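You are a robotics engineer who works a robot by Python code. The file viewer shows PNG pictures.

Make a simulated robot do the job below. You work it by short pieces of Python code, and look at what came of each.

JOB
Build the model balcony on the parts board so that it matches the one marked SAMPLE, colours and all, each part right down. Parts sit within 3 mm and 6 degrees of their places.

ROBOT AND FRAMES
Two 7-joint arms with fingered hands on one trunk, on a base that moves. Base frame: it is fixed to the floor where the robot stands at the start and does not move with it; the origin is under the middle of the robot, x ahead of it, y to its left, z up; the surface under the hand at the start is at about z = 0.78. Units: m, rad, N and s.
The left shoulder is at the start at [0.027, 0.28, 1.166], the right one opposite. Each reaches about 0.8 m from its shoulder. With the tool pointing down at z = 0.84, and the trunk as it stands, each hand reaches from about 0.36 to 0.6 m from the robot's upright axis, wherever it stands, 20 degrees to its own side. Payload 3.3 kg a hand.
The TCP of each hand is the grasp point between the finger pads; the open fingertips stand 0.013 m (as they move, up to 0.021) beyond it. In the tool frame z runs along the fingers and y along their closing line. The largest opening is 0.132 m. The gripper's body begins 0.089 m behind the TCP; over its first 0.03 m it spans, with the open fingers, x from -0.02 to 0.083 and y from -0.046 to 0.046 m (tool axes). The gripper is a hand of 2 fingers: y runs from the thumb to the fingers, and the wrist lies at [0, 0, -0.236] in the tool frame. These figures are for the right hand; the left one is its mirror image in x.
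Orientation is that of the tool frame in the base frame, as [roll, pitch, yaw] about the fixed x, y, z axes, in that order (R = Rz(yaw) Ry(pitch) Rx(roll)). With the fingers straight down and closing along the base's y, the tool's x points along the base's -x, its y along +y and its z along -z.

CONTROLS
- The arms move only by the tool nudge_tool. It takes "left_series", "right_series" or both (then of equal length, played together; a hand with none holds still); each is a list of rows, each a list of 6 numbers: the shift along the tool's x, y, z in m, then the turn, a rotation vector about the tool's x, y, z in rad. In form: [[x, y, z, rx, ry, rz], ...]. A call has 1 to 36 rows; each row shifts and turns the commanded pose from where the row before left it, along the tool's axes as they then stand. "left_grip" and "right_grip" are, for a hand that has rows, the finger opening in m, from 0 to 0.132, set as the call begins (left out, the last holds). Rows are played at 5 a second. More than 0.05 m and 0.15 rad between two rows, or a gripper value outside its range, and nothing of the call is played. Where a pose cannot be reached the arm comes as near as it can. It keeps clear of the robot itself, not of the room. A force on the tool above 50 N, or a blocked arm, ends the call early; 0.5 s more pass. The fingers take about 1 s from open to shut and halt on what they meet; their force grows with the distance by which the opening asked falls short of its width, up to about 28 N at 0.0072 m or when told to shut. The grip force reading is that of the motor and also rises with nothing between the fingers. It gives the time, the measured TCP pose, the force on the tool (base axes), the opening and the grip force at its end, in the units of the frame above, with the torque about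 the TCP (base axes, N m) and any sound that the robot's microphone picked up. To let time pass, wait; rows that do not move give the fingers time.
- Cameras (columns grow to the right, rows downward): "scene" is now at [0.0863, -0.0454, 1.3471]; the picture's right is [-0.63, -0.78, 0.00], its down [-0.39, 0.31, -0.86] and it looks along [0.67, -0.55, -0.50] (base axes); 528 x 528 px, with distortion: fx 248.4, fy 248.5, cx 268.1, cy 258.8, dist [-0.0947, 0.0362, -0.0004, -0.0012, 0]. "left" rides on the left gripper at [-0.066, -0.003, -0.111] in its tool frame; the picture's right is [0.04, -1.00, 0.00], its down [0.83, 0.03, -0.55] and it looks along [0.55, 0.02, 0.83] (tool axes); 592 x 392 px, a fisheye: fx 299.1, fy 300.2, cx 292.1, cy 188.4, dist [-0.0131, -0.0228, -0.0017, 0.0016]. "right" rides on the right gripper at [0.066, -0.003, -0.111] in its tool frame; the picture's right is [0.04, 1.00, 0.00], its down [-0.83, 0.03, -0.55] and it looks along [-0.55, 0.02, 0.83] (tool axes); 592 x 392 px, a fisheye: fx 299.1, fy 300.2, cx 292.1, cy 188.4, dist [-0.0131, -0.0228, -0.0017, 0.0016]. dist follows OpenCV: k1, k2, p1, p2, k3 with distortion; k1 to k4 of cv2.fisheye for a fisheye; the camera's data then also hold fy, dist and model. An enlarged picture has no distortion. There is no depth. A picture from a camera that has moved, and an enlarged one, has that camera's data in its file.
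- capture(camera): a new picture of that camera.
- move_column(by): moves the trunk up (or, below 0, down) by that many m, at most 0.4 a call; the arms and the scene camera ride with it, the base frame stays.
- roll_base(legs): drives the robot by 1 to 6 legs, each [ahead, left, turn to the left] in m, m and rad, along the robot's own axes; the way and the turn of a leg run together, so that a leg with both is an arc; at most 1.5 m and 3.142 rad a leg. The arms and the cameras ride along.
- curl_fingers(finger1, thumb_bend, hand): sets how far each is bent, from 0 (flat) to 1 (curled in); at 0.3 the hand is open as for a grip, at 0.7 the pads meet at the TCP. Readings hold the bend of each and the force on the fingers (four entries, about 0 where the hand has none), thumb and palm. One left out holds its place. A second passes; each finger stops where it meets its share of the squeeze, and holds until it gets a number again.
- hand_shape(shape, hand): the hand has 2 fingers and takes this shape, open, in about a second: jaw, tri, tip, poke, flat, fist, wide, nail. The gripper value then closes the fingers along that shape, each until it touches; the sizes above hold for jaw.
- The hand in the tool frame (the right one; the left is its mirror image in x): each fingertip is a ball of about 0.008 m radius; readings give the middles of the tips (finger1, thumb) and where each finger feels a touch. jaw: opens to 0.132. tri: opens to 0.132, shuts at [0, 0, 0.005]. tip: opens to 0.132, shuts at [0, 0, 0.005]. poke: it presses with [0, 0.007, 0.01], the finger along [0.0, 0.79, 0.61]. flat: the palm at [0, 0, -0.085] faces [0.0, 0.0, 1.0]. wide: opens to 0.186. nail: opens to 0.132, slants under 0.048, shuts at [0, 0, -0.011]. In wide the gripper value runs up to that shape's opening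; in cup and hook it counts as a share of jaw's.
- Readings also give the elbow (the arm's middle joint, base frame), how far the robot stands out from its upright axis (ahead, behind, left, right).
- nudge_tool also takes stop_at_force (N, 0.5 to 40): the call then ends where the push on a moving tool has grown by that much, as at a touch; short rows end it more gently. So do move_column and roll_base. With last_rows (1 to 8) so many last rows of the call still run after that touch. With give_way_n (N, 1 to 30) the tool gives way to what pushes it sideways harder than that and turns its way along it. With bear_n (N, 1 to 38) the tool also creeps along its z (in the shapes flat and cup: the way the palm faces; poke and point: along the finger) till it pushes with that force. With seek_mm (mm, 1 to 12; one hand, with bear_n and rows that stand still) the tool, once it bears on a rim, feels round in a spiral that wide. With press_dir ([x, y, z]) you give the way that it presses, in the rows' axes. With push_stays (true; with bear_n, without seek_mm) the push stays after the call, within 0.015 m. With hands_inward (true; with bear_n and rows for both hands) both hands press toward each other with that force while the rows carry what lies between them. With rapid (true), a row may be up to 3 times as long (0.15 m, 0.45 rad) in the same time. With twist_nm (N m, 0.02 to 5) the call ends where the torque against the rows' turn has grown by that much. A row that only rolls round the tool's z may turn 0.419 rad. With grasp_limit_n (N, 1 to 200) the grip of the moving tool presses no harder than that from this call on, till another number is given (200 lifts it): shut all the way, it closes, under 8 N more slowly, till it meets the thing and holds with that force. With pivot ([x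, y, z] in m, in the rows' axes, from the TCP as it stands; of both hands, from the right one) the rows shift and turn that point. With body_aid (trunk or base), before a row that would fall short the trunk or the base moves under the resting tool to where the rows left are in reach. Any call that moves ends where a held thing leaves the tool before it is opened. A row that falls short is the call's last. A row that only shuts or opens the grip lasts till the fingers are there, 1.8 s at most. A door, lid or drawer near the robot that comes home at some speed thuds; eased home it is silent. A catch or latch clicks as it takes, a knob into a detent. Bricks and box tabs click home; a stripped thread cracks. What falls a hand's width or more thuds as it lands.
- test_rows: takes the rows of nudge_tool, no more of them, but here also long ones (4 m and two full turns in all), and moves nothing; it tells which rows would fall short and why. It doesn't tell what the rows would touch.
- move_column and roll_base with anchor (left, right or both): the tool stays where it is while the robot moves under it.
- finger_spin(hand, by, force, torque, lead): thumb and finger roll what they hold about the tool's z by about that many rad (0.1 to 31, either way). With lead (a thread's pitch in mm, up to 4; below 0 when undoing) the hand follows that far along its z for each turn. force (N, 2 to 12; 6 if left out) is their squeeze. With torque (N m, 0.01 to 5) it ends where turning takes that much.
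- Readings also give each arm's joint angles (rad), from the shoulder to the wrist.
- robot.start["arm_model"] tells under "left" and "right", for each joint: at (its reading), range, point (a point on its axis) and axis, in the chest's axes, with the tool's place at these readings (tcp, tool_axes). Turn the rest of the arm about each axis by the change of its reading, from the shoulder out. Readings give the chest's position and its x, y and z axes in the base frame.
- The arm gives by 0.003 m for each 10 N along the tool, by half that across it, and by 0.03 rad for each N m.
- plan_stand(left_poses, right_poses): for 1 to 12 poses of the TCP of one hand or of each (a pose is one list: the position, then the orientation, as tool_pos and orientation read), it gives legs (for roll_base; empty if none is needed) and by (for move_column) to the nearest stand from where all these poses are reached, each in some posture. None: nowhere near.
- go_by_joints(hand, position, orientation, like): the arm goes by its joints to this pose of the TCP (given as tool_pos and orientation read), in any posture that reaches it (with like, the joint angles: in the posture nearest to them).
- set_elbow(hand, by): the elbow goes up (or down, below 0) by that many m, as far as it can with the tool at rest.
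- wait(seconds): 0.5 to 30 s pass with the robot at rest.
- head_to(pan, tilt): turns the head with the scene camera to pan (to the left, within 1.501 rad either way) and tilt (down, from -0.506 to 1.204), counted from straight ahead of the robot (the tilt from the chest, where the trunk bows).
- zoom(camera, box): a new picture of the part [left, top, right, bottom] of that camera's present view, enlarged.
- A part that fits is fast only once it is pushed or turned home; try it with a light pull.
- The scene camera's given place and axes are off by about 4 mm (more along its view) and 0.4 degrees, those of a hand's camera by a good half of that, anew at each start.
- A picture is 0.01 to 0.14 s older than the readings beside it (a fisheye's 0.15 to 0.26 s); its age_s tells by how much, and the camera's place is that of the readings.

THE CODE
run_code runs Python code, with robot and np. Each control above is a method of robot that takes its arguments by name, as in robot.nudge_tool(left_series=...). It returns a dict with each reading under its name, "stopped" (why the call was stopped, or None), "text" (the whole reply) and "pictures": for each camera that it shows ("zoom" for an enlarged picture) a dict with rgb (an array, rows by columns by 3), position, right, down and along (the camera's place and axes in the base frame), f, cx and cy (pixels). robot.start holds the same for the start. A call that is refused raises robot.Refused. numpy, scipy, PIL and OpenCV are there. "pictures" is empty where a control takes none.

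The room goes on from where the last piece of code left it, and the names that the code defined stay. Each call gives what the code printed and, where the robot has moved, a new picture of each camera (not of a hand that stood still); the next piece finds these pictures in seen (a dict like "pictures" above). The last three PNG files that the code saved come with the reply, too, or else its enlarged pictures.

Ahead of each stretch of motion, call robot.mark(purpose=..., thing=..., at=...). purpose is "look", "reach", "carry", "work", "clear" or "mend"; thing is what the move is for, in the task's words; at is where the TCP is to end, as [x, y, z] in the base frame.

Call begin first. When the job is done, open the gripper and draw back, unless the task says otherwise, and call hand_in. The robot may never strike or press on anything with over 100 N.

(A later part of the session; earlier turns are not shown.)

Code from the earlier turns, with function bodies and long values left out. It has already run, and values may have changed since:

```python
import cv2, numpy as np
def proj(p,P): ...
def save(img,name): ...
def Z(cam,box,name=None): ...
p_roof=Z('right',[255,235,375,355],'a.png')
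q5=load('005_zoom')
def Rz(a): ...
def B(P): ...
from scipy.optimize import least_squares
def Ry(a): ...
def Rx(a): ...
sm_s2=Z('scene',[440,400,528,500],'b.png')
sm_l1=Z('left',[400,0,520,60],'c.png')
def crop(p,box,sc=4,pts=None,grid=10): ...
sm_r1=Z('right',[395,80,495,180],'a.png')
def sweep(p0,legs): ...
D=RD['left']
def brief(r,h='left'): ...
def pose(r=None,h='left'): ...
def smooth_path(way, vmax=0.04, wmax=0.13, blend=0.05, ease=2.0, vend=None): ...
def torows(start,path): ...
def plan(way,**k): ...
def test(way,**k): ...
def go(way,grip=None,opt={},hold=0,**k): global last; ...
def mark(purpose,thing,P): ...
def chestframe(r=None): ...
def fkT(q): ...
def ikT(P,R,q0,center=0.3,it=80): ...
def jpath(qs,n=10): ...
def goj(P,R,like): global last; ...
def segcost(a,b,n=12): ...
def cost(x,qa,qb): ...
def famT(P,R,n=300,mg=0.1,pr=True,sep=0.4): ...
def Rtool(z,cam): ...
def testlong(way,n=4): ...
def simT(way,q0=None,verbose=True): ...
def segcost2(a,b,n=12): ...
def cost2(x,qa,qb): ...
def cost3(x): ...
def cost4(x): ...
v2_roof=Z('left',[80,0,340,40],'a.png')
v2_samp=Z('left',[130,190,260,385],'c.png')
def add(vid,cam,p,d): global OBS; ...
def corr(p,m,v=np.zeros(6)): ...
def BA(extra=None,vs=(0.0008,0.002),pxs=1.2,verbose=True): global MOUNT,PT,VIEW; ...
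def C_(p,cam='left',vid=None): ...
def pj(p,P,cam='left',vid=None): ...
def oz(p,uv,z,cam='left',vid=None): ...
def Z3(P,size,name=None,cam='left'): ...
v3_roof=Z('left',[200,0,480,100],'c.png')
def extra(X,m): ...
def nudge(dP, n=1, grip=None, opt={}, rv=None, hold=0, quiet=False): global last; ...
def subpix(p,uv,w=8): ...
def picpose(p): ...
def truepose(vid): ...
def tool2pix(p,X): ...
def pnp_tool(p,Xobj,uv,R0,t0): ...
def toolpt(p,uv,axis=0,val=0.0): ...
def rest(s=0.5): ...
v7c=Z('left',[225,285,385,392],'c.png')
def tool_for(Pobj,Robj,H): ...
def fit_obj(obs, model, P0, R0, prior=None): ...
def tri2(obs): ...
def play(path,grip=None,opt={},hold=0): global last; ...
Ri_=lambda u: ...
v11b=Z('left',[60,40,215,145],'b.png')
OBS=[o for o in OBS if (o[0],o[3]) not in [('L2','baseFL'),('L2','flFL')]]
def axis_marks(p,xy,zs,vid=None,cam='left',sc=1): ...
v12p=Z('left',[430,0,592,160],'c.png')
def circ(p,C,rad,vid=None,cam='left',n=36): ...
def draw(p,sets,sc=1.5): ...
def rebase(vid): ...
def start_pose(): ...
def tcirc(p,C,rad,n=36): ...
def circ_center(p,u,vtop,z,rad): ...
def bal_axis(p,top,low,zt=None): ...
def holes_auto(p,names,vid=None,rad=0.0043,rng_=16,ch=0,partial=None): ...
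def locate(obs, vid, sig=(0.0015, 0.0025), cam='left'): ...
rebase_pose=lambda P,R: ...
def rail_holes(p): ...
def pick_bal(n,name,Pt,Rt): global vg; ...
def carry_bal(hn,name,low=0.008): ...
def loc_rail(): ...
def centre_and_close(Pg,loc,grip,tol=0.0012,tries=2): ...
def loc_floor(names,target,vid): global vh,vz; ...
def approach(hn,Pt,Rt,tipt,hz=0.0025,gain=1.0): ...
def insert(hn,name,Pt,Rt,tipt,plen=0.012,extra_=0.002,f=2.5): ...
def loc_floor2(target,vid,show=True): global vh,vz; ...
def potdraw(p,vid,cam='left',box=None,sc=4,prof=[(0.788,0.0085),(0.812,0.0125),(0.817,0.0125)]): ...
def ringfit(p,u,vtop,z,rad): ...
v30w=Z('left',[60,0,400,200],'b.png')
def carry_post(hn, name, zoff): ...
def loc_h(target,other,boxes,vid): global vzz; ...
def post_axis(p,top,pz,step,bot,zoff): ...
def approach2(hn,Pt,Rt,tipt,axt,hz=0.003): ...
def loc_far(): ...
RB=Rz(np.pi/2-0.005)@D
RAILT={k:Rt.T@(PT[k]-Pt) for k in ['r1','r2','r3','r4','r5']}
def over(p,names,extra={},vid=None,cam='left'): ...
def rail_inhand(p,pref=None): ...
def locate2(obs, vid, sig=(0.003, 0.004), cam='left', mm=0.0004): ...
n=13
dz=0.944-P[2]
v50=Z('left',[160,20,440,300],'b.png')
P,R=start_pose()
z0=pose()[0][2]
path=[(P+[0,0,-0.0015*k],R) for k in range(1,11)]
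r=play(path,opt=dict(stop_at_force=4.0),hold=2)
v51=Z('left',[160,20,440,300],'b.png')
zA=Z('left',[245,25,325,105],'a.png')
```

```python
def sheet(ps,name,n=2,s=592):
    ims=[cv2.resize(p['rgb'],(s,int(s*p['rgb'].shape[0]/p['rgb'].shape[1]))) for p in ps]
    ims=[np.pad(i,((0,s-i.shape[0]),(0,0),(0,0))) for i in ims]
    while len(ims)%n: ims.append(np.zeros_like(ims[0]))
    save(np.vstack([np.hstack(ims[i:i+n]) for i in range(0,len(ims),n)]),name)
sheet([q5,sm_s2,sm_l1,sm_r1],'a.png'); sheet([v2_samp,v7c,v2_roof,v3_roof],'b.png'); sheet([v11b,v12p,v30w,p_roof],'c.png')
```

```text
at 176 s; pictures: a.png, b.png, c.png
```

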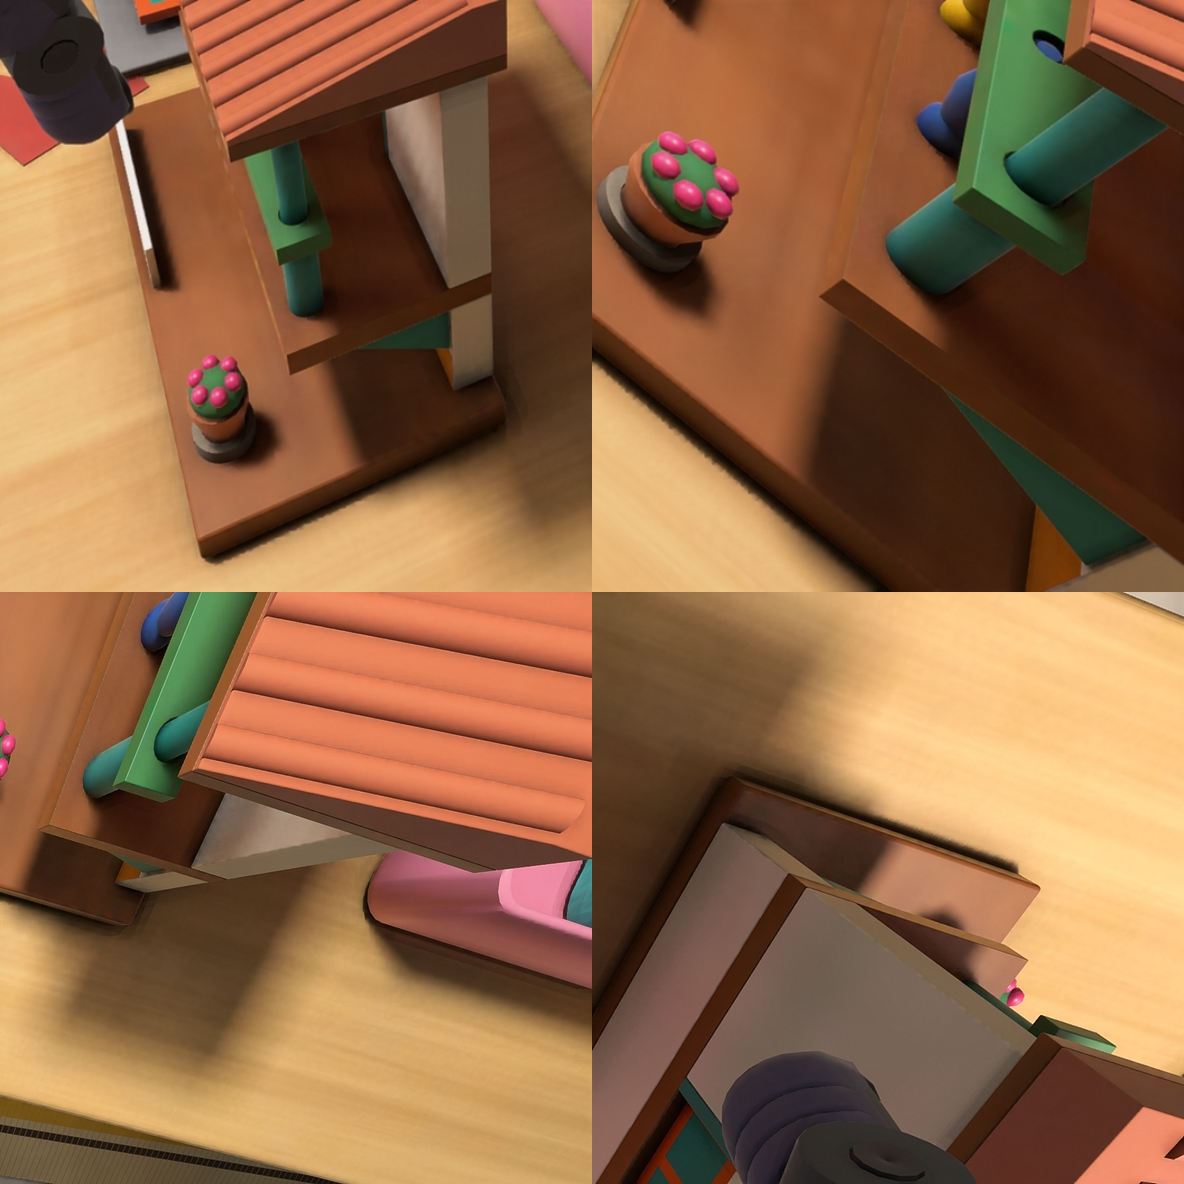

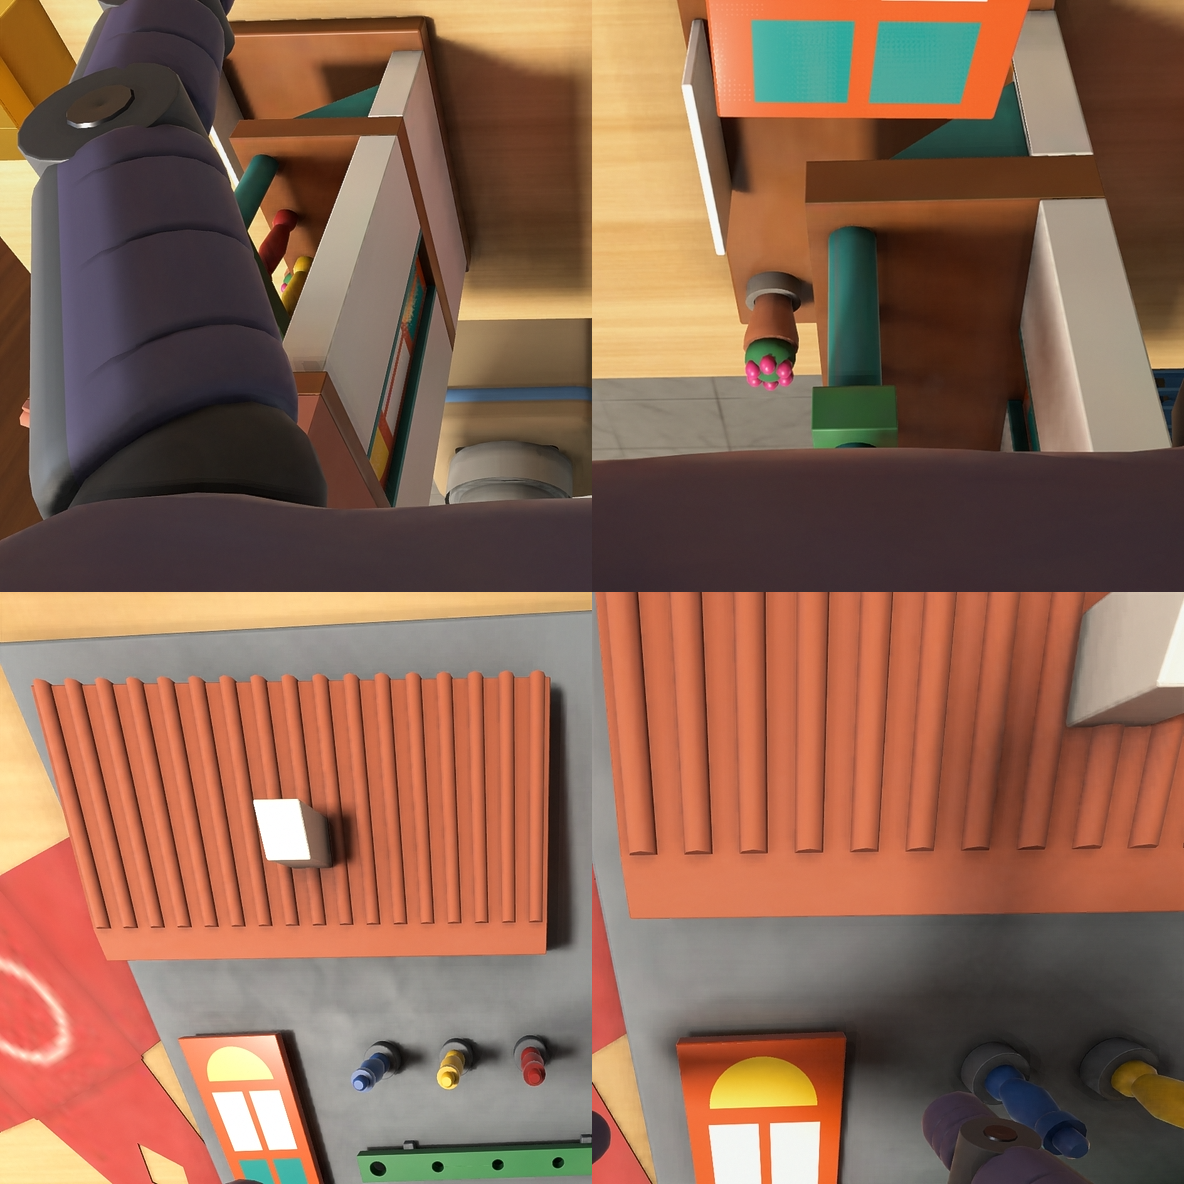

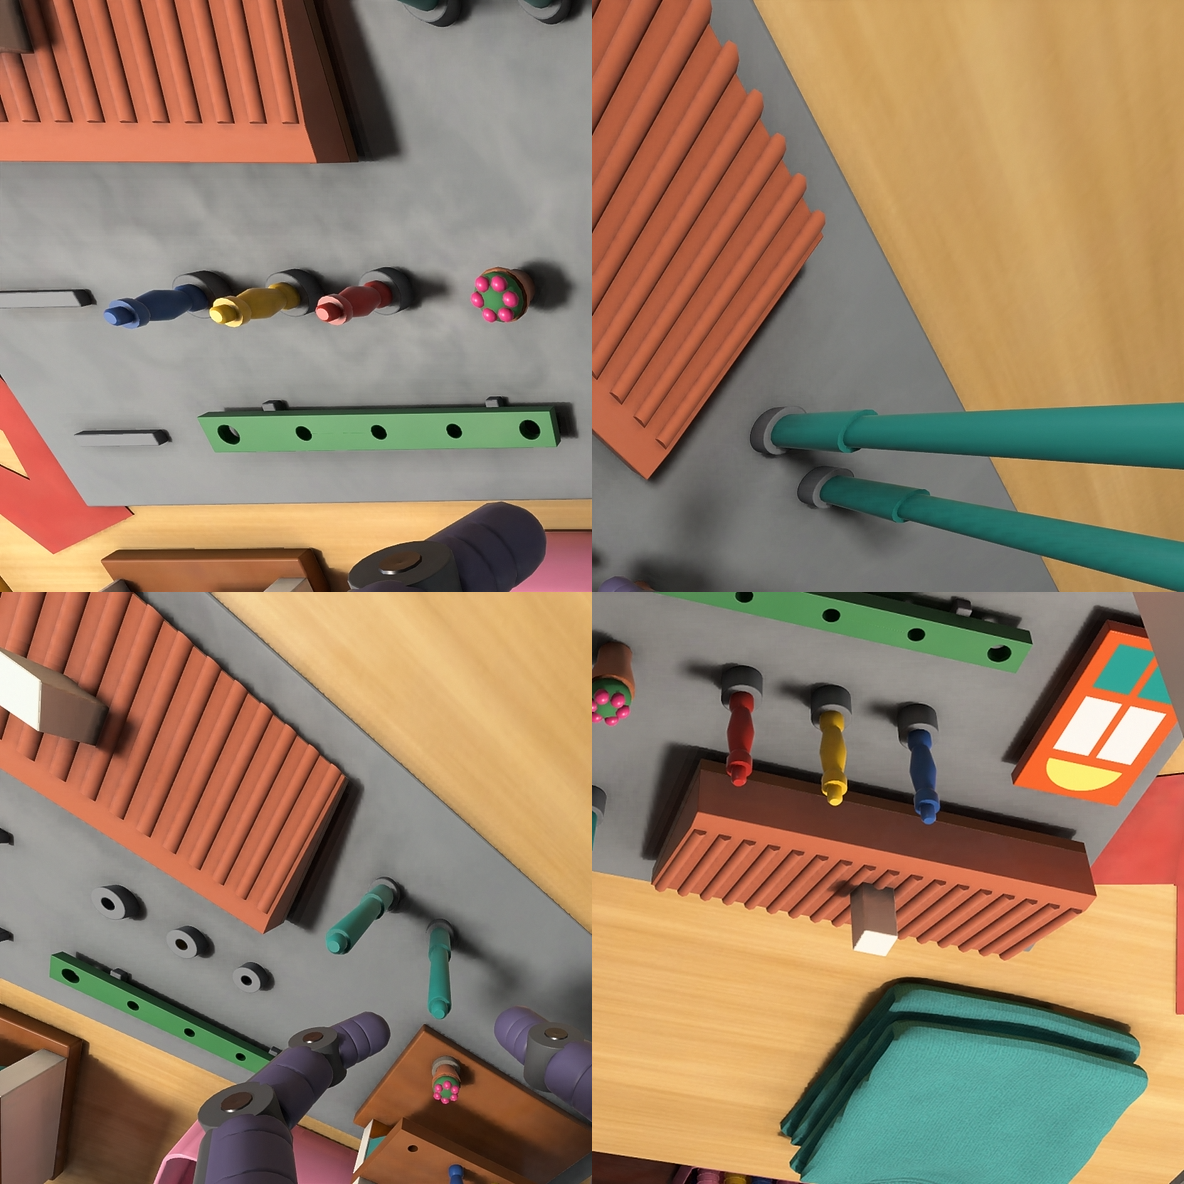

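```python
names={id(v):k for k,v in list(globals().items()) if isinstance(v,dict) and 'rgb' in v and k not in('p','p_')}
for o in OBS:
    if any(n.startswith(('s','rf','ch')) for n in ([o[3]] if isinstance(o[3],str) else o[3])):
        print(o[0],o[1],names.get(id(o[2])),o[3:] )
save(crop(v2_samp,[260,330,420,520],5,grid=10),'a.png'); save(crop(v2_samp,[200,10,480,290],4,grid=10),'b.png'); save(crop(q5,[170,30,470,350],3.5,grid=10),'c.png')
```

```text
L2 left v2_roof ('chTLf', array([254., 208.]))
L2 left v2_roof ('chTRf', array([299., 208.]))
L2 left v2_roof ('chTLb', array([266., 268.]))
L2 left v2_roof ('chTRb', array([310., 267.]))
L2 left v2_roof ('rfBR', array([546., 360.]))
L2 left v2_roof ('rfBL', array([108., 367.]))
R0 right p_roof ('chTRf', array([261., 358.]))
R0 right p_roof ('chTLf', array([294., 363.]))
R0 right p_roof ('chTRb', array([272., 338.]))
R0 right p_roof ('chTLb', array([305., 343.]))
R0 right p_roof ('rfBR', array([104., 220.]))
R0 right p_roof ('rfBL', array([504., 304.]))
H0 scene q5 ('sA', array([179., 485.]))
H0 scene q5 ('sB', array([259., 317.]))
H0 scene q5 ('sB2', array([259., 335.]))
H0 scene q5 ('sC', array([206., 144.]))
H0 scene q5 ('sC2', array([204., 128.]))
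H0 scene q5 ('sD', array([451.,  62.]))
H0 scene q5 ('sE', array([438., 243.]))
H0 scene q5 ('sF', array([399., 257.]))
H0 scene q5 ('sG', array([245., 222.]))
H0 scene q5 ('sG2', array([295., 203.]))
H1 scene sm_s2 ('sB', array([223., 248.]))
H1 scene sm_s2 ('sB2', array([204., 264.]))
H1 scene sm_s2 ('sC', array([420.,  53.]))
H1 scene sm_s2 ('sC2', array([437.,  40.]))
H1 scene sm_s2 ('sG', array([337., 163.]))
H1 scene sm_s2 ('sG2', array([440., 228.]))
L0 left sm_l1 ('sB', array([ 52., 233.]))
L0 left sm_l1 ('sB2', array([ 40., 237.]))
L0 left sm_l1 ('sC', array([179., 184.]))
L0 left sm_l1 ('sC2', array([195., 177.]))
L0 left sm_l1 ('sD', array([476., 279.]))
L0 left sm_l1 ('sE', array([225., 287.]))
L0 left sm_l1 ('sF', array([193., 275.]))
L0 left sm_l1 ('sG', array([125., 191.]))
L0 left sm_l1 ('sG2', array([176., 205.]))
L0 left zz ('sA', array([ 15., 409.]))
R0 right sm_r1 ('sE', array([215., 294.]))
R0 right sm_r1 ('sB', array([436., 368.]))
R0 right sm_r1 ('sA', array([448., 295.]))
R0 right sm_r1 ('sD', array([446., 442.]))
L3 left v3_bal ('chTLf', array([318., 167.]))
L3 left v3_bal ('chTRf', array([381., 166.]))
L3 left v3_bal ('chTLb', array([288., 258.]))
L3 left v3_bal ('chTRb', array([343., 257.]))
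L3 left v3_bal ('rfBL', array([ 17., 376.]))
L3 left v3_bal ('rfBR', array([468., 371.]))
L3 left v3_roof ('rfBL', array([ 37., 326.]))
L11 left v11b ('rfBR', array([316., 163.]))
L12 left v12p ('rfBR', array([ 58., 476.]))
L30 left v30w ('rfBR', array([263., 341.]))
at 176 s; pictures: a.png, b.png, c.png
```

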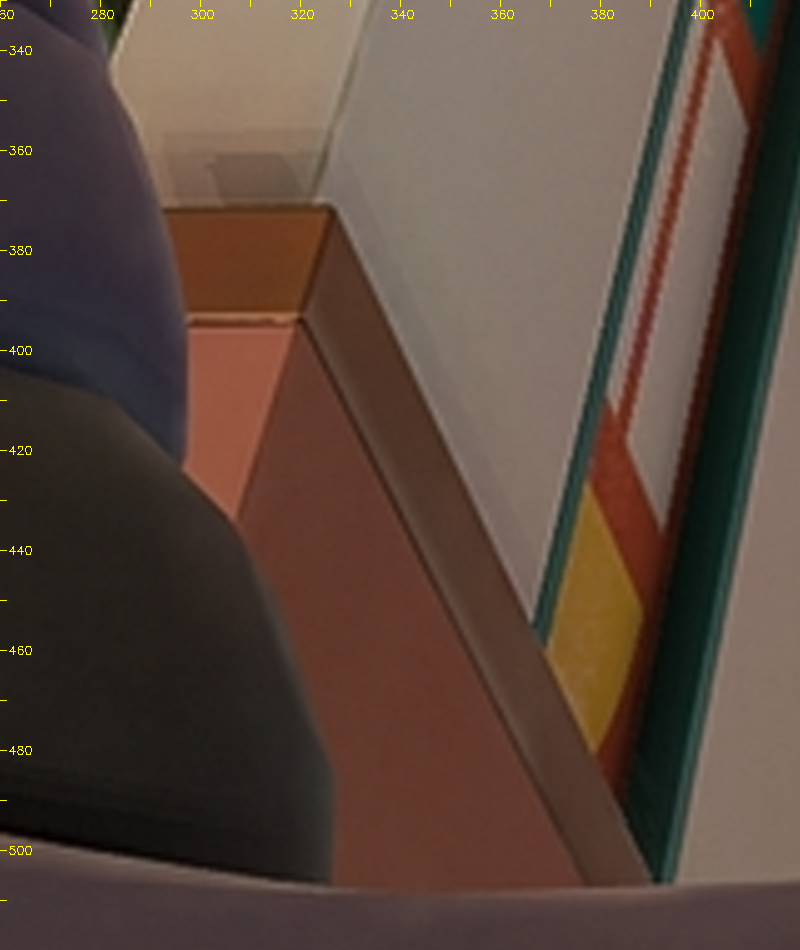

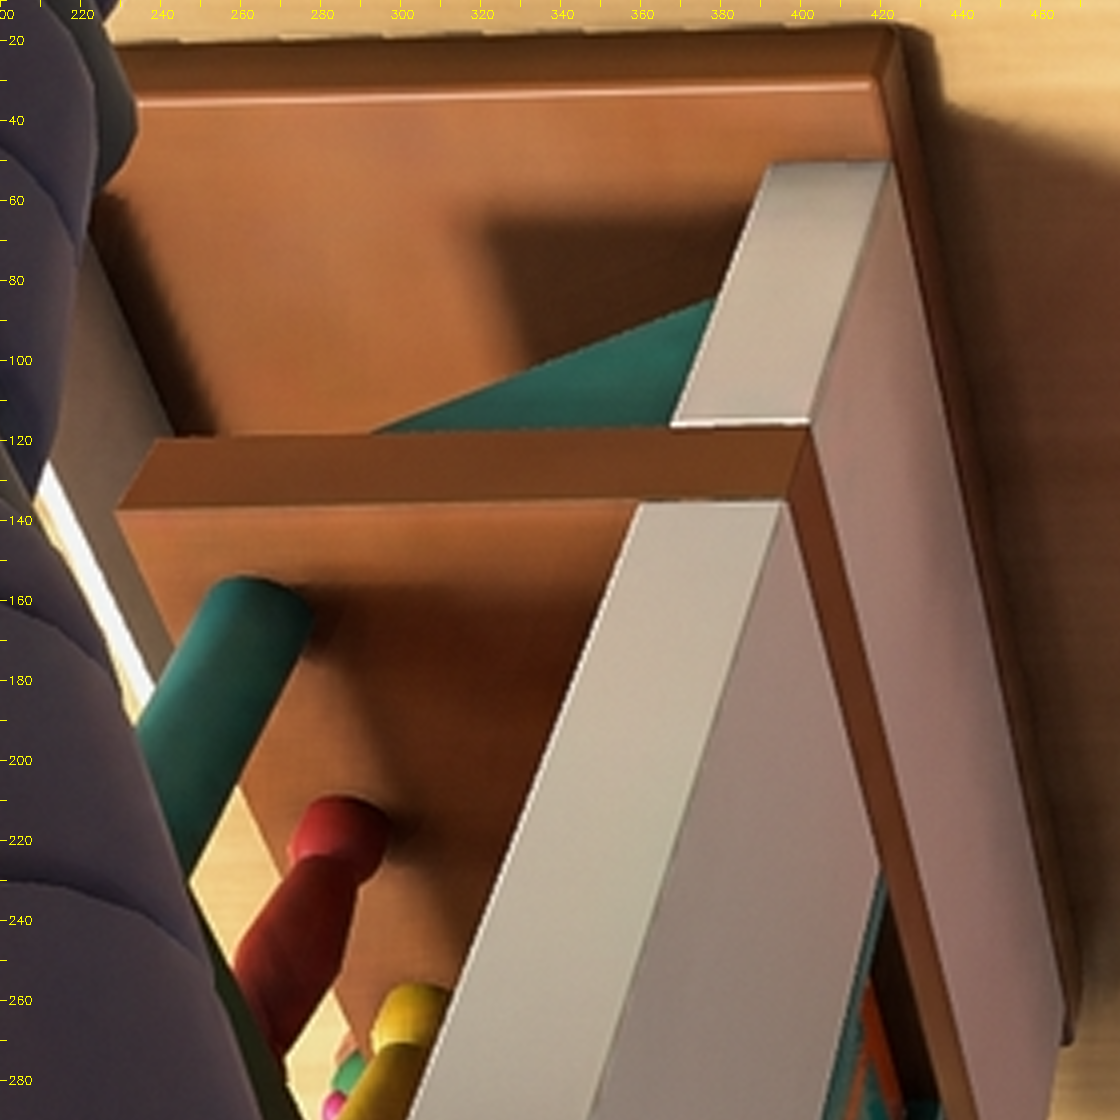

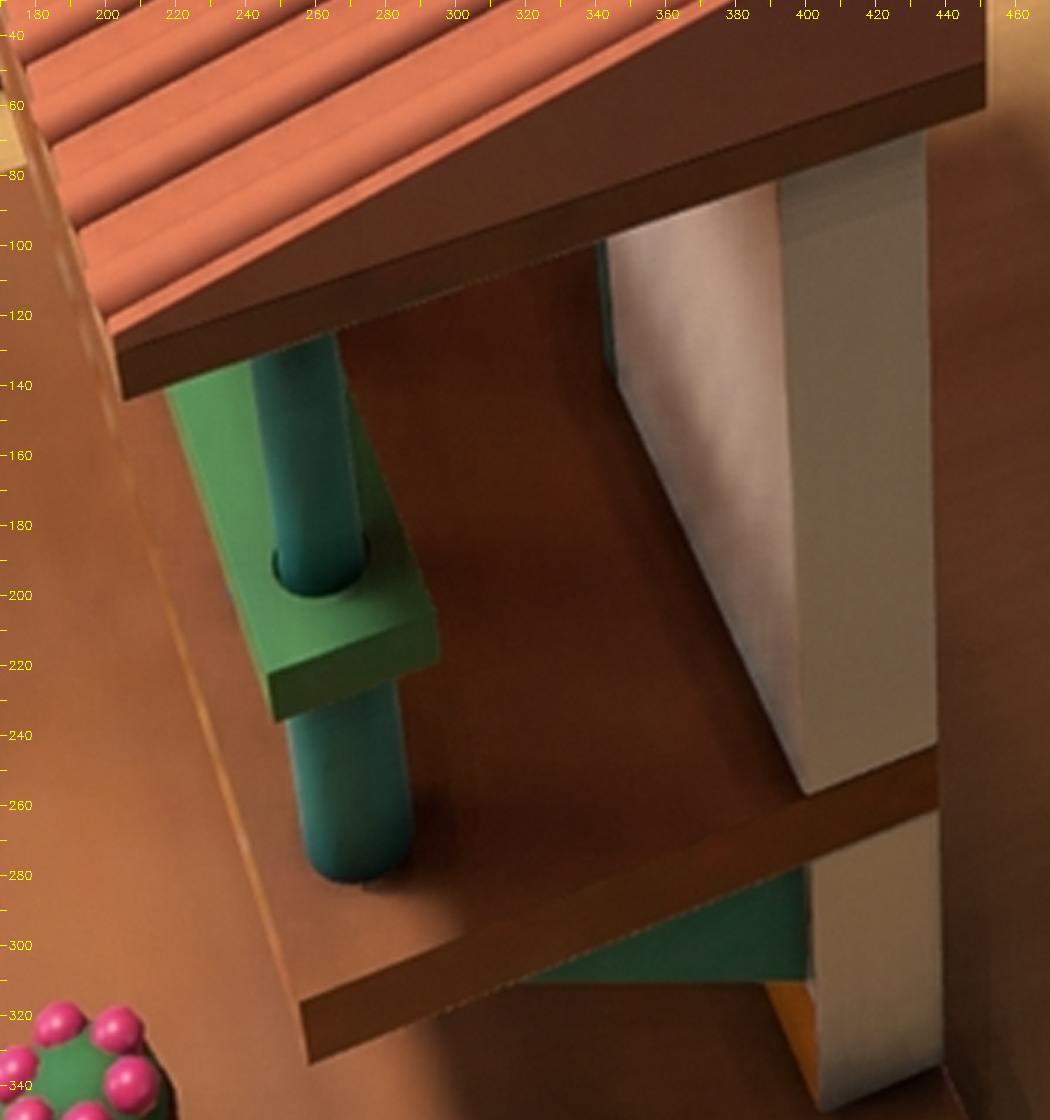

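```python
par0=dict(x=0.22,y=-0.392,z=0.8685,yaw=0.0,fd=0.091,ft=0.013,wb=-0.0745,ub=0.006,uf=0.101,ve=0.118,pt=0.008,uh=0.0775,wh=0.126,hl=0.110,wt=0.020)
sg=dict(x=.02,y=.02,z=.005,yaw=.05,fd=.002,ft=.003,wb=.001,ub=.01,uf=.01,ve=.01,pt=.005,uh=.005,wh=.0003,hl=.0003,wt=.0003)
keys=list(par0)
def S(q,u,v,w): 
    a=q['yaw']; fu=np.array([-np.sin(a),np.cos(a),0]); fv=np.array([-np.cos(a),-np.sin(a),0])
    return np.array([q['x'],q['y'],q['z']])+u*fu+v*fv+np.array([0,0,w])
E=lambda s:(lambda q:S(q,*eval(s,{},q)))
pts=[('L2','left',v2_samp,{'0,-hl,0':(397,135),'0,-hl,-ft':(402.5,116.5),'fd,-hl,0':(229.3,137.6),'fd,-hl,-ft':(239.5,119.5),'wt,-hl,0':(359.5,135.7),'0,-hl,wb':(422.5,50.3),'wt,-hl,wb':(392.5,50.3),'-ub,-ve,wh':(326.5,371.2),'-ub,-ve,wh+pt':(320.3,393.7)}),
 ('H0','scene',q5,{'fd,hl,0':(256,315.8),'fd,hl,-ft':(258.3,334),'0,hl,0':(437.5,242.3),'0,hl,-ft':(438,261),'wt,hl,0':(400.5,256.8),'0,hl,wb':(439.3,334),'wt,hl,wb':(404.5,347.5),'uf,ve,wh':(205.5,144.3),'-ub,ve,wh':(451.7,60.5),'-ub,ve,wh+pt':(451.5,47.5),'uf,ve,wh+pt':(203.5,127.5)}),
 ('H1','scene',sm_s2,{'fd,hl,0':(223,248),'fd,hl,-ft':(204,264),'uf,ve,wh':(420,53),'uf,ve,wh+pt':(437,40)}),
 ('L0','left',sm_l1,{'fd,hl,0':(52,233),'fd,hl,-ft':(40,237),'uf,ve,wh':(179,184),'uf,ve,wh+pt':(195,177),'-ub,ve,wh':(476,279),'0,hl,0':(225,287),'wt,hl,0':(193,275)}),
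 ('R0','right',sm_r1,{'0,hl,0':(215,294),'fd,hl,0':(436,368),'-ub,ve,wh':(446,442)})]
lines=[(0,'0,-hl,0','0,-hl,wh',(322.3,371)),(0,'-ub,-ve,wh','-ub,ve,wh',(391,507)),(0,'wt,-hl,0','wt,-hl,wh',(282,343)),(0,'0,-hl,0','0,hl,0',(434,290)),(1,'0,hl,0','0,hl,wh',(434.3,68)),(1,'wt,hl,0','wt,hl,wh',(392,82)),(1,'uh,0.09,0','uh,0.09,wh',(253.7,129)),(1,'uh,0.09,0','uh,0.09,wh',(261.5,190)),(1,'uh,0.09,0','uh,0.09,wh',(271.5,268))]
def fS(x,show=False):
    q={k:par0[k]+x[i]*sg[k] for i,k in enumerate(keys)}; res=[x[:len(keys)]]; cams=[]
    for j,(vid,cam,p,ob) in enumerate(pts):
        dv=x[len(keys)+6*j:len(keys)+6*j+6]; res.append(dv)
        c=corr(p,MOUNT[cam],VIEW[vid]+dv*np.repeat((0.003,0.004),3)); cams.append(c)
        for s,uv in ob.items():
            e=proj(c,B(E(s)(q)))-np.array(uv); res.append(e/(0.7 if j<2 else 1.5))
            if show: print(vid,s,e.round(1))
    for j,a,b,uv in lines:
        A,Bp=proj(cams[j],B(E(a)(q))),proj(cams[j],B(E(b)(q))); d=(Bp-A)/np.linalg.norm(Bp-A); e=d[0]*(uv[1]-A[1])-d[1]*(uv[0]-A[0]); res.append([e/0.7])
        if show: print('line',j,a,round(e,1))
    return q if show else np.concatenate(res)
s=least_squares(fS,np.zeros(len(keys)+30),loss='soft_l1'); qS=fS(s.x,True)
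cov=np.linalg.inv(s.jac.T@s.jac)
for i,k in enumerate(keys): print(k,round(qS[k],4),'+-',round(np.sqrt(cov[i,i])*sg[k],4))
```

```text
L2 0,-hl,0 [-0.6 -0.1]
L2 0,-hl,-ft [-0.3 -0.1]
L2 fd,-hl,0 [-0.7  0.6]
L2 fd,-hl,-ft [0.3 0.2]
L2 wt,-hl,0 [ 0.6 -0.1]
L2 0,-hl,wb [ 0.7 -0.4]
L2 wt,-hl,wb [-0.3  0.3]
L2 -ub,-ve,wh [ 0.9 -0.2]
L2 -ub,-ve,wh+pt [0.1 0. ]
H0 fd,hl,0 [-0.2 -0.6]
H0 fd,hl,-ft [ 0.3 -0.2]
H0 0,hl,0 [0.1 0.1]
H0 0,hl,-ft [ 0.  -0.2]
H0 wt,hl,0 [-0.2  0.6]
H0 0,hl,wb [ 0.1 -0.4]
H0 wt,hl,wb [-0.1  1.2]
H0 uf,ve,wh [ 0.2 -0.5]
H0 -ub,ve,wh [-0.1  0.2]
H0 -ub,ve,wh+pt [-0.1 -0.4]
H0 uf,ve,wh+pt [-0.2  2.2]
H1 fd,hl,0 [ 2.  -0.3]
H1 fd,hl,-ft [-1.1  0.1]
H1 uf,ve,wh [-0.9  0.9]
H1 uf,ve,wh+pt [ 0.5 -0.5]
L0 fd,hl,0 [-0.4 -0.4]
L0 fd,hl,-ft [-0.5  0.6]
L0 uf,ve,wh [ 0.8 -0.6]
L0 uf,ve,wh+pt [0.1 0.1]
L0 -ub,ve,wh [-0.6  0.1]
L0 0,hl,0 [ 4.2 -0.1]
L0 wt,hl,0 [-1.1  0.5]
R0 0,hl,0 [-0.6  0.2]
R0 fd,hl,0 [0.2 0.1]
R0 -ub,ve,wh [ 0.3 -0.2]
line 0 0,-hl,0 -0.2
line 0 -ub,-ve,wh -0.6
line 0 wt,-hl,0 -0.3
line 0 0,-hl,0 1.3
line 1 0,hl,0 0.0
line 1 wt,hl,0 -0.2
line 1 uh,0.09,0 0.5
line 1 uh,0.09,0 0.0
line 1 uh,0.09,0 -0.6
x 0.2186 +- 0.0017
y -0.3939 +- 0.0016
z 0.8699 +- 0.0017
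yaw -0.0107 +- 0.0028
fd 0.0905 +- 0.0004
ft 0.014 +- 0.0004
wb -0.0731 +- 0.0006
ub 0.005 +- 0.0002
uf 0.1005 +- 0.0004
ve 0.1174 +- 0.0004
pt 0.0079 +- 0.0003
uh 0.077 +- 0.0004
wh 0.1261 +- 0.0003
hl 0.11 +- 0.0003
wt 0.0195 +- 0.0002
at 176 s; pictures: none, as the robot has not moved
```

```python
RC=Rz(np.pi/2-0.027)@D
CH=np.mean([PT[k] for k in ('chTLb','chTLf','chTRb','chTRf')],0); print(CH)
P,R=start_pose()
wayR=[(P+[0,0,0.115],R),(np.array([0.56,-0.62,1.045]),RC),(np.array([CH[0],CH[1]-0.01,0.96]),RC),(np.array([CH[0],CH[1],0.905]),RC)]
test(wayR,blend=0.025)
full=wayR+[(np.array([CH[0],CH[1],0.85]),RC),(np.array([CH[0],CH[1],0.90]),RC),(np.array([0.56,-0.47,1.095]),RC),(np.array([0.459,-0.70,1.095]),RB),(np.array([0.459,-0.785,1.09]),RB),(np.array([0.459,-0.785,1.055]),RB)]
E_,C__,Q_=simT(full)
testlong(full,3)
pw51=robot.capture(camera='left')['pictures']['left']
```

```text
[ 0.6214 -0.4054  0.857 ]
17 rows: left hand would fall short: row 14, 15 (row 14: joint 1 at its end (1 is at the shoulder); short by 0.021 m and 0.0 rad; another posture of the arm reaches the last pose; with body_aid the robot looks for a place from which the rows are in reach)
left fingertips at the last pose, as now bent (base frame): [[0.843, -0.386, 0.9], [0.874, -0.394, 0.9]]
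    0 [ 0.49 -0.78  0.96] e 0.000 cl 0.10 [2.23 0.6  2.1  1.47 0.69 0.6  0.91] [ 0.3  -0.74  1.36]
    4 [ 0.5  -0.76  1.04] e 0.000 cl 0.18 [2.46 0.56 1.89 1.47 0.78 0.79 0.88] [ 0.29 -0.71  1.41]
    8 [ 0.55 -0.65  1.04] e 0.000 cl 0.20 [2.58 0.74 1.61 1.41 0.86 0.79 0.66] [ 0.33 -0.66  1.4 ]
    12 [ 0.58 -0.54  1.01] e 0.000 cl 0.20 [2.75 1.   1.33 1.22 0.93 0.77 0.53] [ 0.37 -0.6   1.37]
    16 [ 0.61 -0.44  0.97] e 0.021 cl 0.18 [2.92 1.41 0.59 0.7  1.42 0.36 0.85] [ 0.4  -0.53  1.28]
    20 [ 0.62 -0.41  0.88] e 0.025 cl 0.13 [1.97 1.77 1.65 0.34 1.31 0.39 0.92] [ 0.39 -0.47  1.21]
    24 [ 0.61 -0.41  0.92] e 0.006 cl 0.11 [1.85 1.93 2.52 0.08 1.17 1.16 0.77] [ 0.37 -0.44  1.19]
    28 [ 0.58 -0.45  1.02] e 0.074 cl 0.13 [1.54 1.85 2.52 0.08 1.42 0.92 1.06] [ 0.38 -0.45  1.22]
    32 [ 0.55 -0.5   1.1 ] e 0.158 cl 0.14 [1.59 1.77 2.52 0.08 1.42 0.98 1.15] [ 0.39 -0.48  1.22]
    36 [ 0.5 -0.6  1.1] e 0.108 cl 0.19 [2.56 1.43 2.52 0.17 1.42 1.96 1.52] [ 0.4  -0.58  1.25]
    40 [ 0.46 -0.7   1.1 ] e 0.000 cl 0.20 [2.32 0.39 1.43 1.7  1.31 0.64 0.89] [ 0.25 -0.74  1.41]
    44 [ 0.46 -0.78  1.07] e 0.000 cl 0.20 [2.34 0.37 1.76 1.53 1.11 0.71 1.11] [ 0.24 -0.75  1.41]
    45 [ 0.46 -0.78  1.06] e 0.000 cl 0.19 [2.31 0.38 1.79 1.55 1.07 0.67 1.09] [ 0.25 -0.75  1.4 ]
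   left hand would fall short: row 9, 10, 11, 12, 13, 14, 15, 16, 17, 18, 19 (row 9: joint 1 at its end (1 is at the shoulder); short by 0.043 m and 0.0 rad; another posture of the arm reaches the last pose; with body_aid the robot looks for a place from which th
at 176 s; pictures: scene
```

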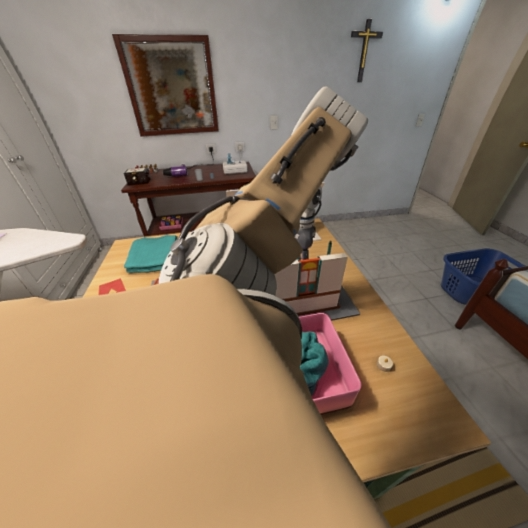

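```python
print([j['range'] for j in robot.start['arm_model']['left']['joints']] if 'joints' in robot.start['arm_model']['left'] else robot.start['arm_model']['left'].keys())
P,R=start_pose()
def mk(Rg,Rp):
    return [(P+[0,0,0.115],R),(np.array([0.53,-0.62,1.04]),Rg),(np.array([0.58,-0.49,0.93]),Rg),(np.array([CH[0],CH[1],0.895]),Rg),(np.array([CH[0],CH[1],0.85]),Rg),(np.array([CH[0],CH[1],0.88]),Rg),(np.array([0.55,-0.47,0.96]),Rg),(np.array([0.48,-0.53,1.09]),Rp),(np.array([0.459,-0.70,1.095]),Rp),(np.array([0.459,-0.785,1.09]),Rp),(np.array([0.459,-0.785,1.055]),Rp)]
opts={'RB':np.eye(3),'lean.2':Rx(0.2),'lean.35':Rx(0.35),'lean.5':Rx(0.5)}
for k,L in opts.items():
    w=mk(Rz(-0.027)@L@Rz(np.pi/2)@D,Rz(-0.005)@L@Rz(np.pi/2)@D); print(k,(w[3][1]@[0,0,-0.236]).round(3))
    E_,C__,Q_=simT(w,verbose=False); print('  maxerr',E_.max().round(3),'qmin',Q_.min(0).round(2),'qmax',Q_.max(0).round(2)); testlong(w,3)
for t in (0.25,0.35):
    w=mk(Rz(-0.027)@Ry(-t)@D,Rz(-0.005)@Ry(-t)@D); print('D',t,(w[3][1]@[0,0,-0.236]).round(3))
    E_,C__,Q_=simT(w,verbose=False); print('  maxerr',E_.max().round(3),'qmin',Q_.min(0).round(2),'qmax',Q_.max(0).round(2)); testlong(w,3)
```

```text
dict_keys(['at', 'range', 'point', 'axis', 'slides', 'tcp', 'tool_axes'])
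RB [0.    0.    0.236]
  maxerr 0.152 qmin [1.74 0.36 0.6  0.08 0.62 0.05 0.25] qmax [2.92 1.92 2.52 1.72 1.42 1.96 1.55]
   left hand would fall short: row 11, 12, 13, 14, 15, 16, 17, 18 (row 11: joint 1 at its end (1 is at the shoulder); short by 0.007 m and 0.0 rad; another posture of the arm reaches the last pose; with body_aid the robot looks for a place from which the rows are
lean.2 [-0.001 -0.047  0.231]
  maxerr 0.01 qmin [1.83 0.33 1.01 0.35 0.69 0.29 0.44] qmax [2.92 1.74 2.1  1.77 1.33 1.01 1.22]
   every row is in reach
lean.35 [-0.002 -0.081  0.222]
  maxerr 0.0 qmin [2.07 0.31 1.31 0.79 0.13 0.52 0.06] qmax [2.44 1.53 2.23 1.8  0.96 1.21 1.22]
   every row is in reach
lean.5 [-0.003 -0.113  0.207]
  maxerr 0.008 qmin [1.6  0.3  1.48 0.83 0.18 0.6  0.22] qmax [2.44 1.4  2.52 1.82 0.76 1.39 1.11]
   every row is in reach
D 0.25 [-0.058  0.002  0.229]
  maxerr 0.0 qmin [ 2.19  0.11  1.03  0.93  0.69  0.05 -1.43] qmax [2.48 1.59 2.1  2.11 1.18 0.8  0.94]
   every row is in reach
D 0.35 [-0.081  0.002  0.222]
  maxerr 0.0 qmin [ 2.11  0.01  1.02  1.14  0.69 -0.11 -1.52] qmax [2.44 1.52 2.1  2.23 1.18 0.8  0.94]
   every row is in reach
at 176 s; pictures: scene
```

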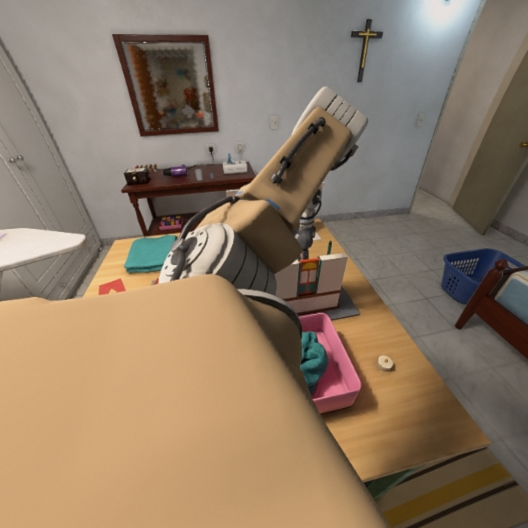

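```python
LEAN=Rx(0.35)@Rz(np.pi/2)@D
RG=Rz(-0.027)@LEAN
P,R=start_pose()
mark('clear','rail',P+[0,0,0.125])
r=nudge((0,0,0),grip=0.030,hold=1); print(r['left_fingertips'],r['left_finger forces'])
rest(0.3); v52=Z('left',[160,20,440,300],'a.png'); pw52=robot.capture(camera='left')['pictures']['left']
```

```text
t 177.2 stopped None | T [ 0.4927 -0.7826  0.9291] F [0.1, 0.5, 0.0] tq [-0.01, -0.02, 0.0] w 0.0309 gf 0.1
   q [2.159, 0.634, 2.168, 1.456, 0.661, 0.543, 0.902] elbow [ 0.32  -0.739  1.341] base [-0.1563 -0.536 ] -88.43
   moved mm [ 0.1  0.1 -0.3]
    ['stops so far: 1']
[[0.0005, 0.0232, 0.0047], [0.0, -0.0239, 0.0038]] [0.1, 0.0, 0.0, 0.0, 0.0, 0.0]
at 177 s; pictures: scene, left, a.png
```

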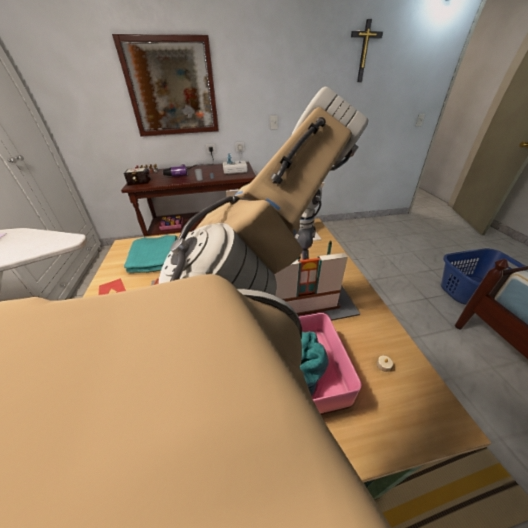

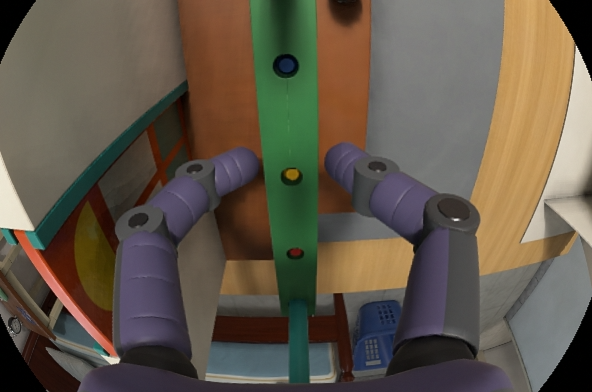

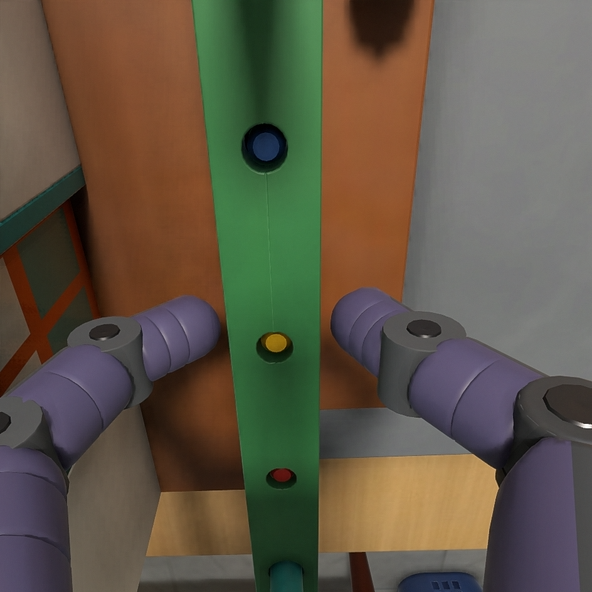

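```python
P,R=start_pose()
Phov=np.array([CH[0],CH[1]-0.004,0.897])
way=[(P+[0,0,0.125],R),(np.array([0.535,-0.63,1.048]),Rz(-0.015)@Rx(0.2)@Rz(np.pi/2)@D),(np.array([0.595,-0.47,0.935]),RG),(Phov,RG)]
test(way,blend=0.025)
rows,path=plan(way,blend=0.025); print(np.array([p_[0] for p_ in path]).round(3))
mark('reach','roof',Phov)
r=go(way,blend=0.025,hold=1)
rest(0.3); v53=Z('left',[100,0,492,392],'a.png'); h53=Z('scene',[265,215,353,303],'b.png'); pw53=robot.capture(camera='left')['pictures']['left']
```

```text
16 rows: every row is in reach
left fingertips at the last pose, as now bent (base frame): [[0.836, -0.386, 0.891], [0.88, -0.399, 0.892]]
[[ 0.493 -0.783  0.941]
 [ 0.493 -0.783  0.968]
 [ 0.493 -0.783  1.007]
 [ 0.494 -0.778  1.046]
 [ 0.504 -0.742  1.053]
 [ 0.515 -0.704  1.051]
 [ 0.525 -0.665  1.049]
 [ 0.536 -0.628  1.044]
 [ 0.548 -0.596  1.024]
 [ 0.56  -0.565  1.002]
 [ 0.571 -0.533  0.98 ]
 [ 0.583 -0.502  0.958]
 [ 0.595 -0.471  0.936]
 [ 0.608 -0.44   0.916]
 [ 0.618 -0.418  0.903]
 [ 0.621 -0.409  0.897]]
t 180.8 stopped None | T [ 0.6198 -0.4112  0.8967] F [-0.8, -0.8, -0.4] tq [0.02, -0.01, 0.01] w 0.0312 gf 0.0
   q [2.239, 1.401, 1.709, 0.871, 0.623, 0.744, 0.424] elbow [ 0.416 -0.558  1.244] base [-0.1564 -0.5359] -88.43
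   err mm [-1.6 -1.7 -0.3] rot mrad [-4.  -1.4 -3.2] rows 17
    ["left joints allow a turn about the tool's z of: [4.014, -3.142]", 'stops so far: 1']
at 181 s; pictures: scene, left, a.png, b.png
```

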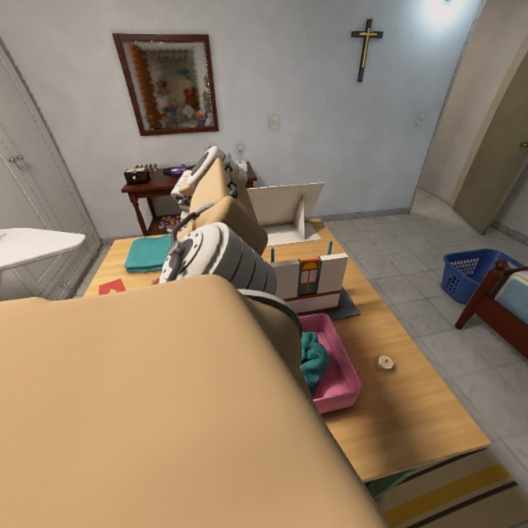

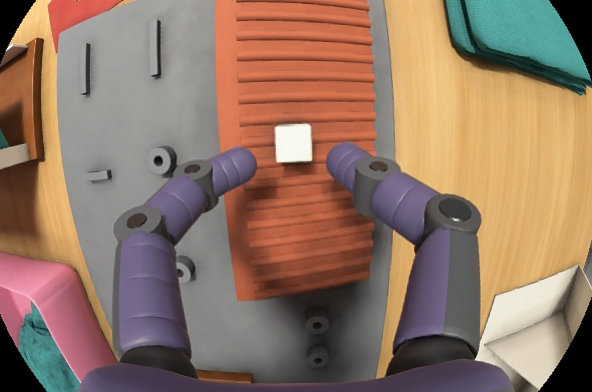

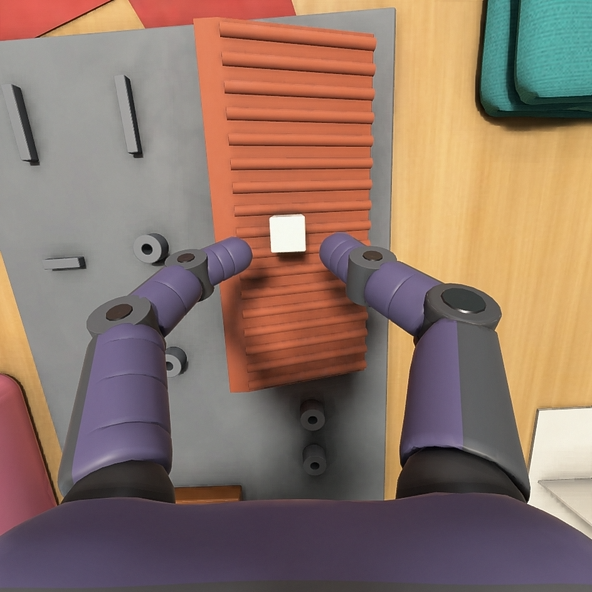

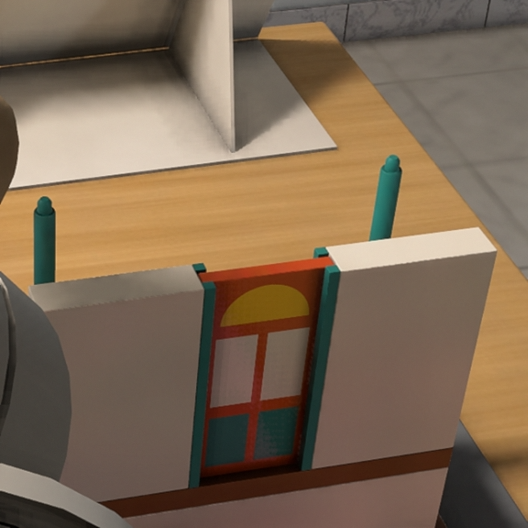

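```python
z53c=Z('left',[260,110,330,180]); z53r=Z('left',[222,215,392,345]); z53l=Z('left',[200,0,400,200])
save(crop(z53c,[100,100,500,500],2,grid=20),'a.png')
save(np.hstack([crop(z53r,[20,330,160,470],4),crop(z53r,[440,260,580,400],4)]),'b.png')
save(np.hstack([crop(v53,[180,0,240,60],9),crop(v53,[345,10,405,70],9)]),'c.png')
```

```text
at 181 s; pictures: a.png, b.png, c.png
```

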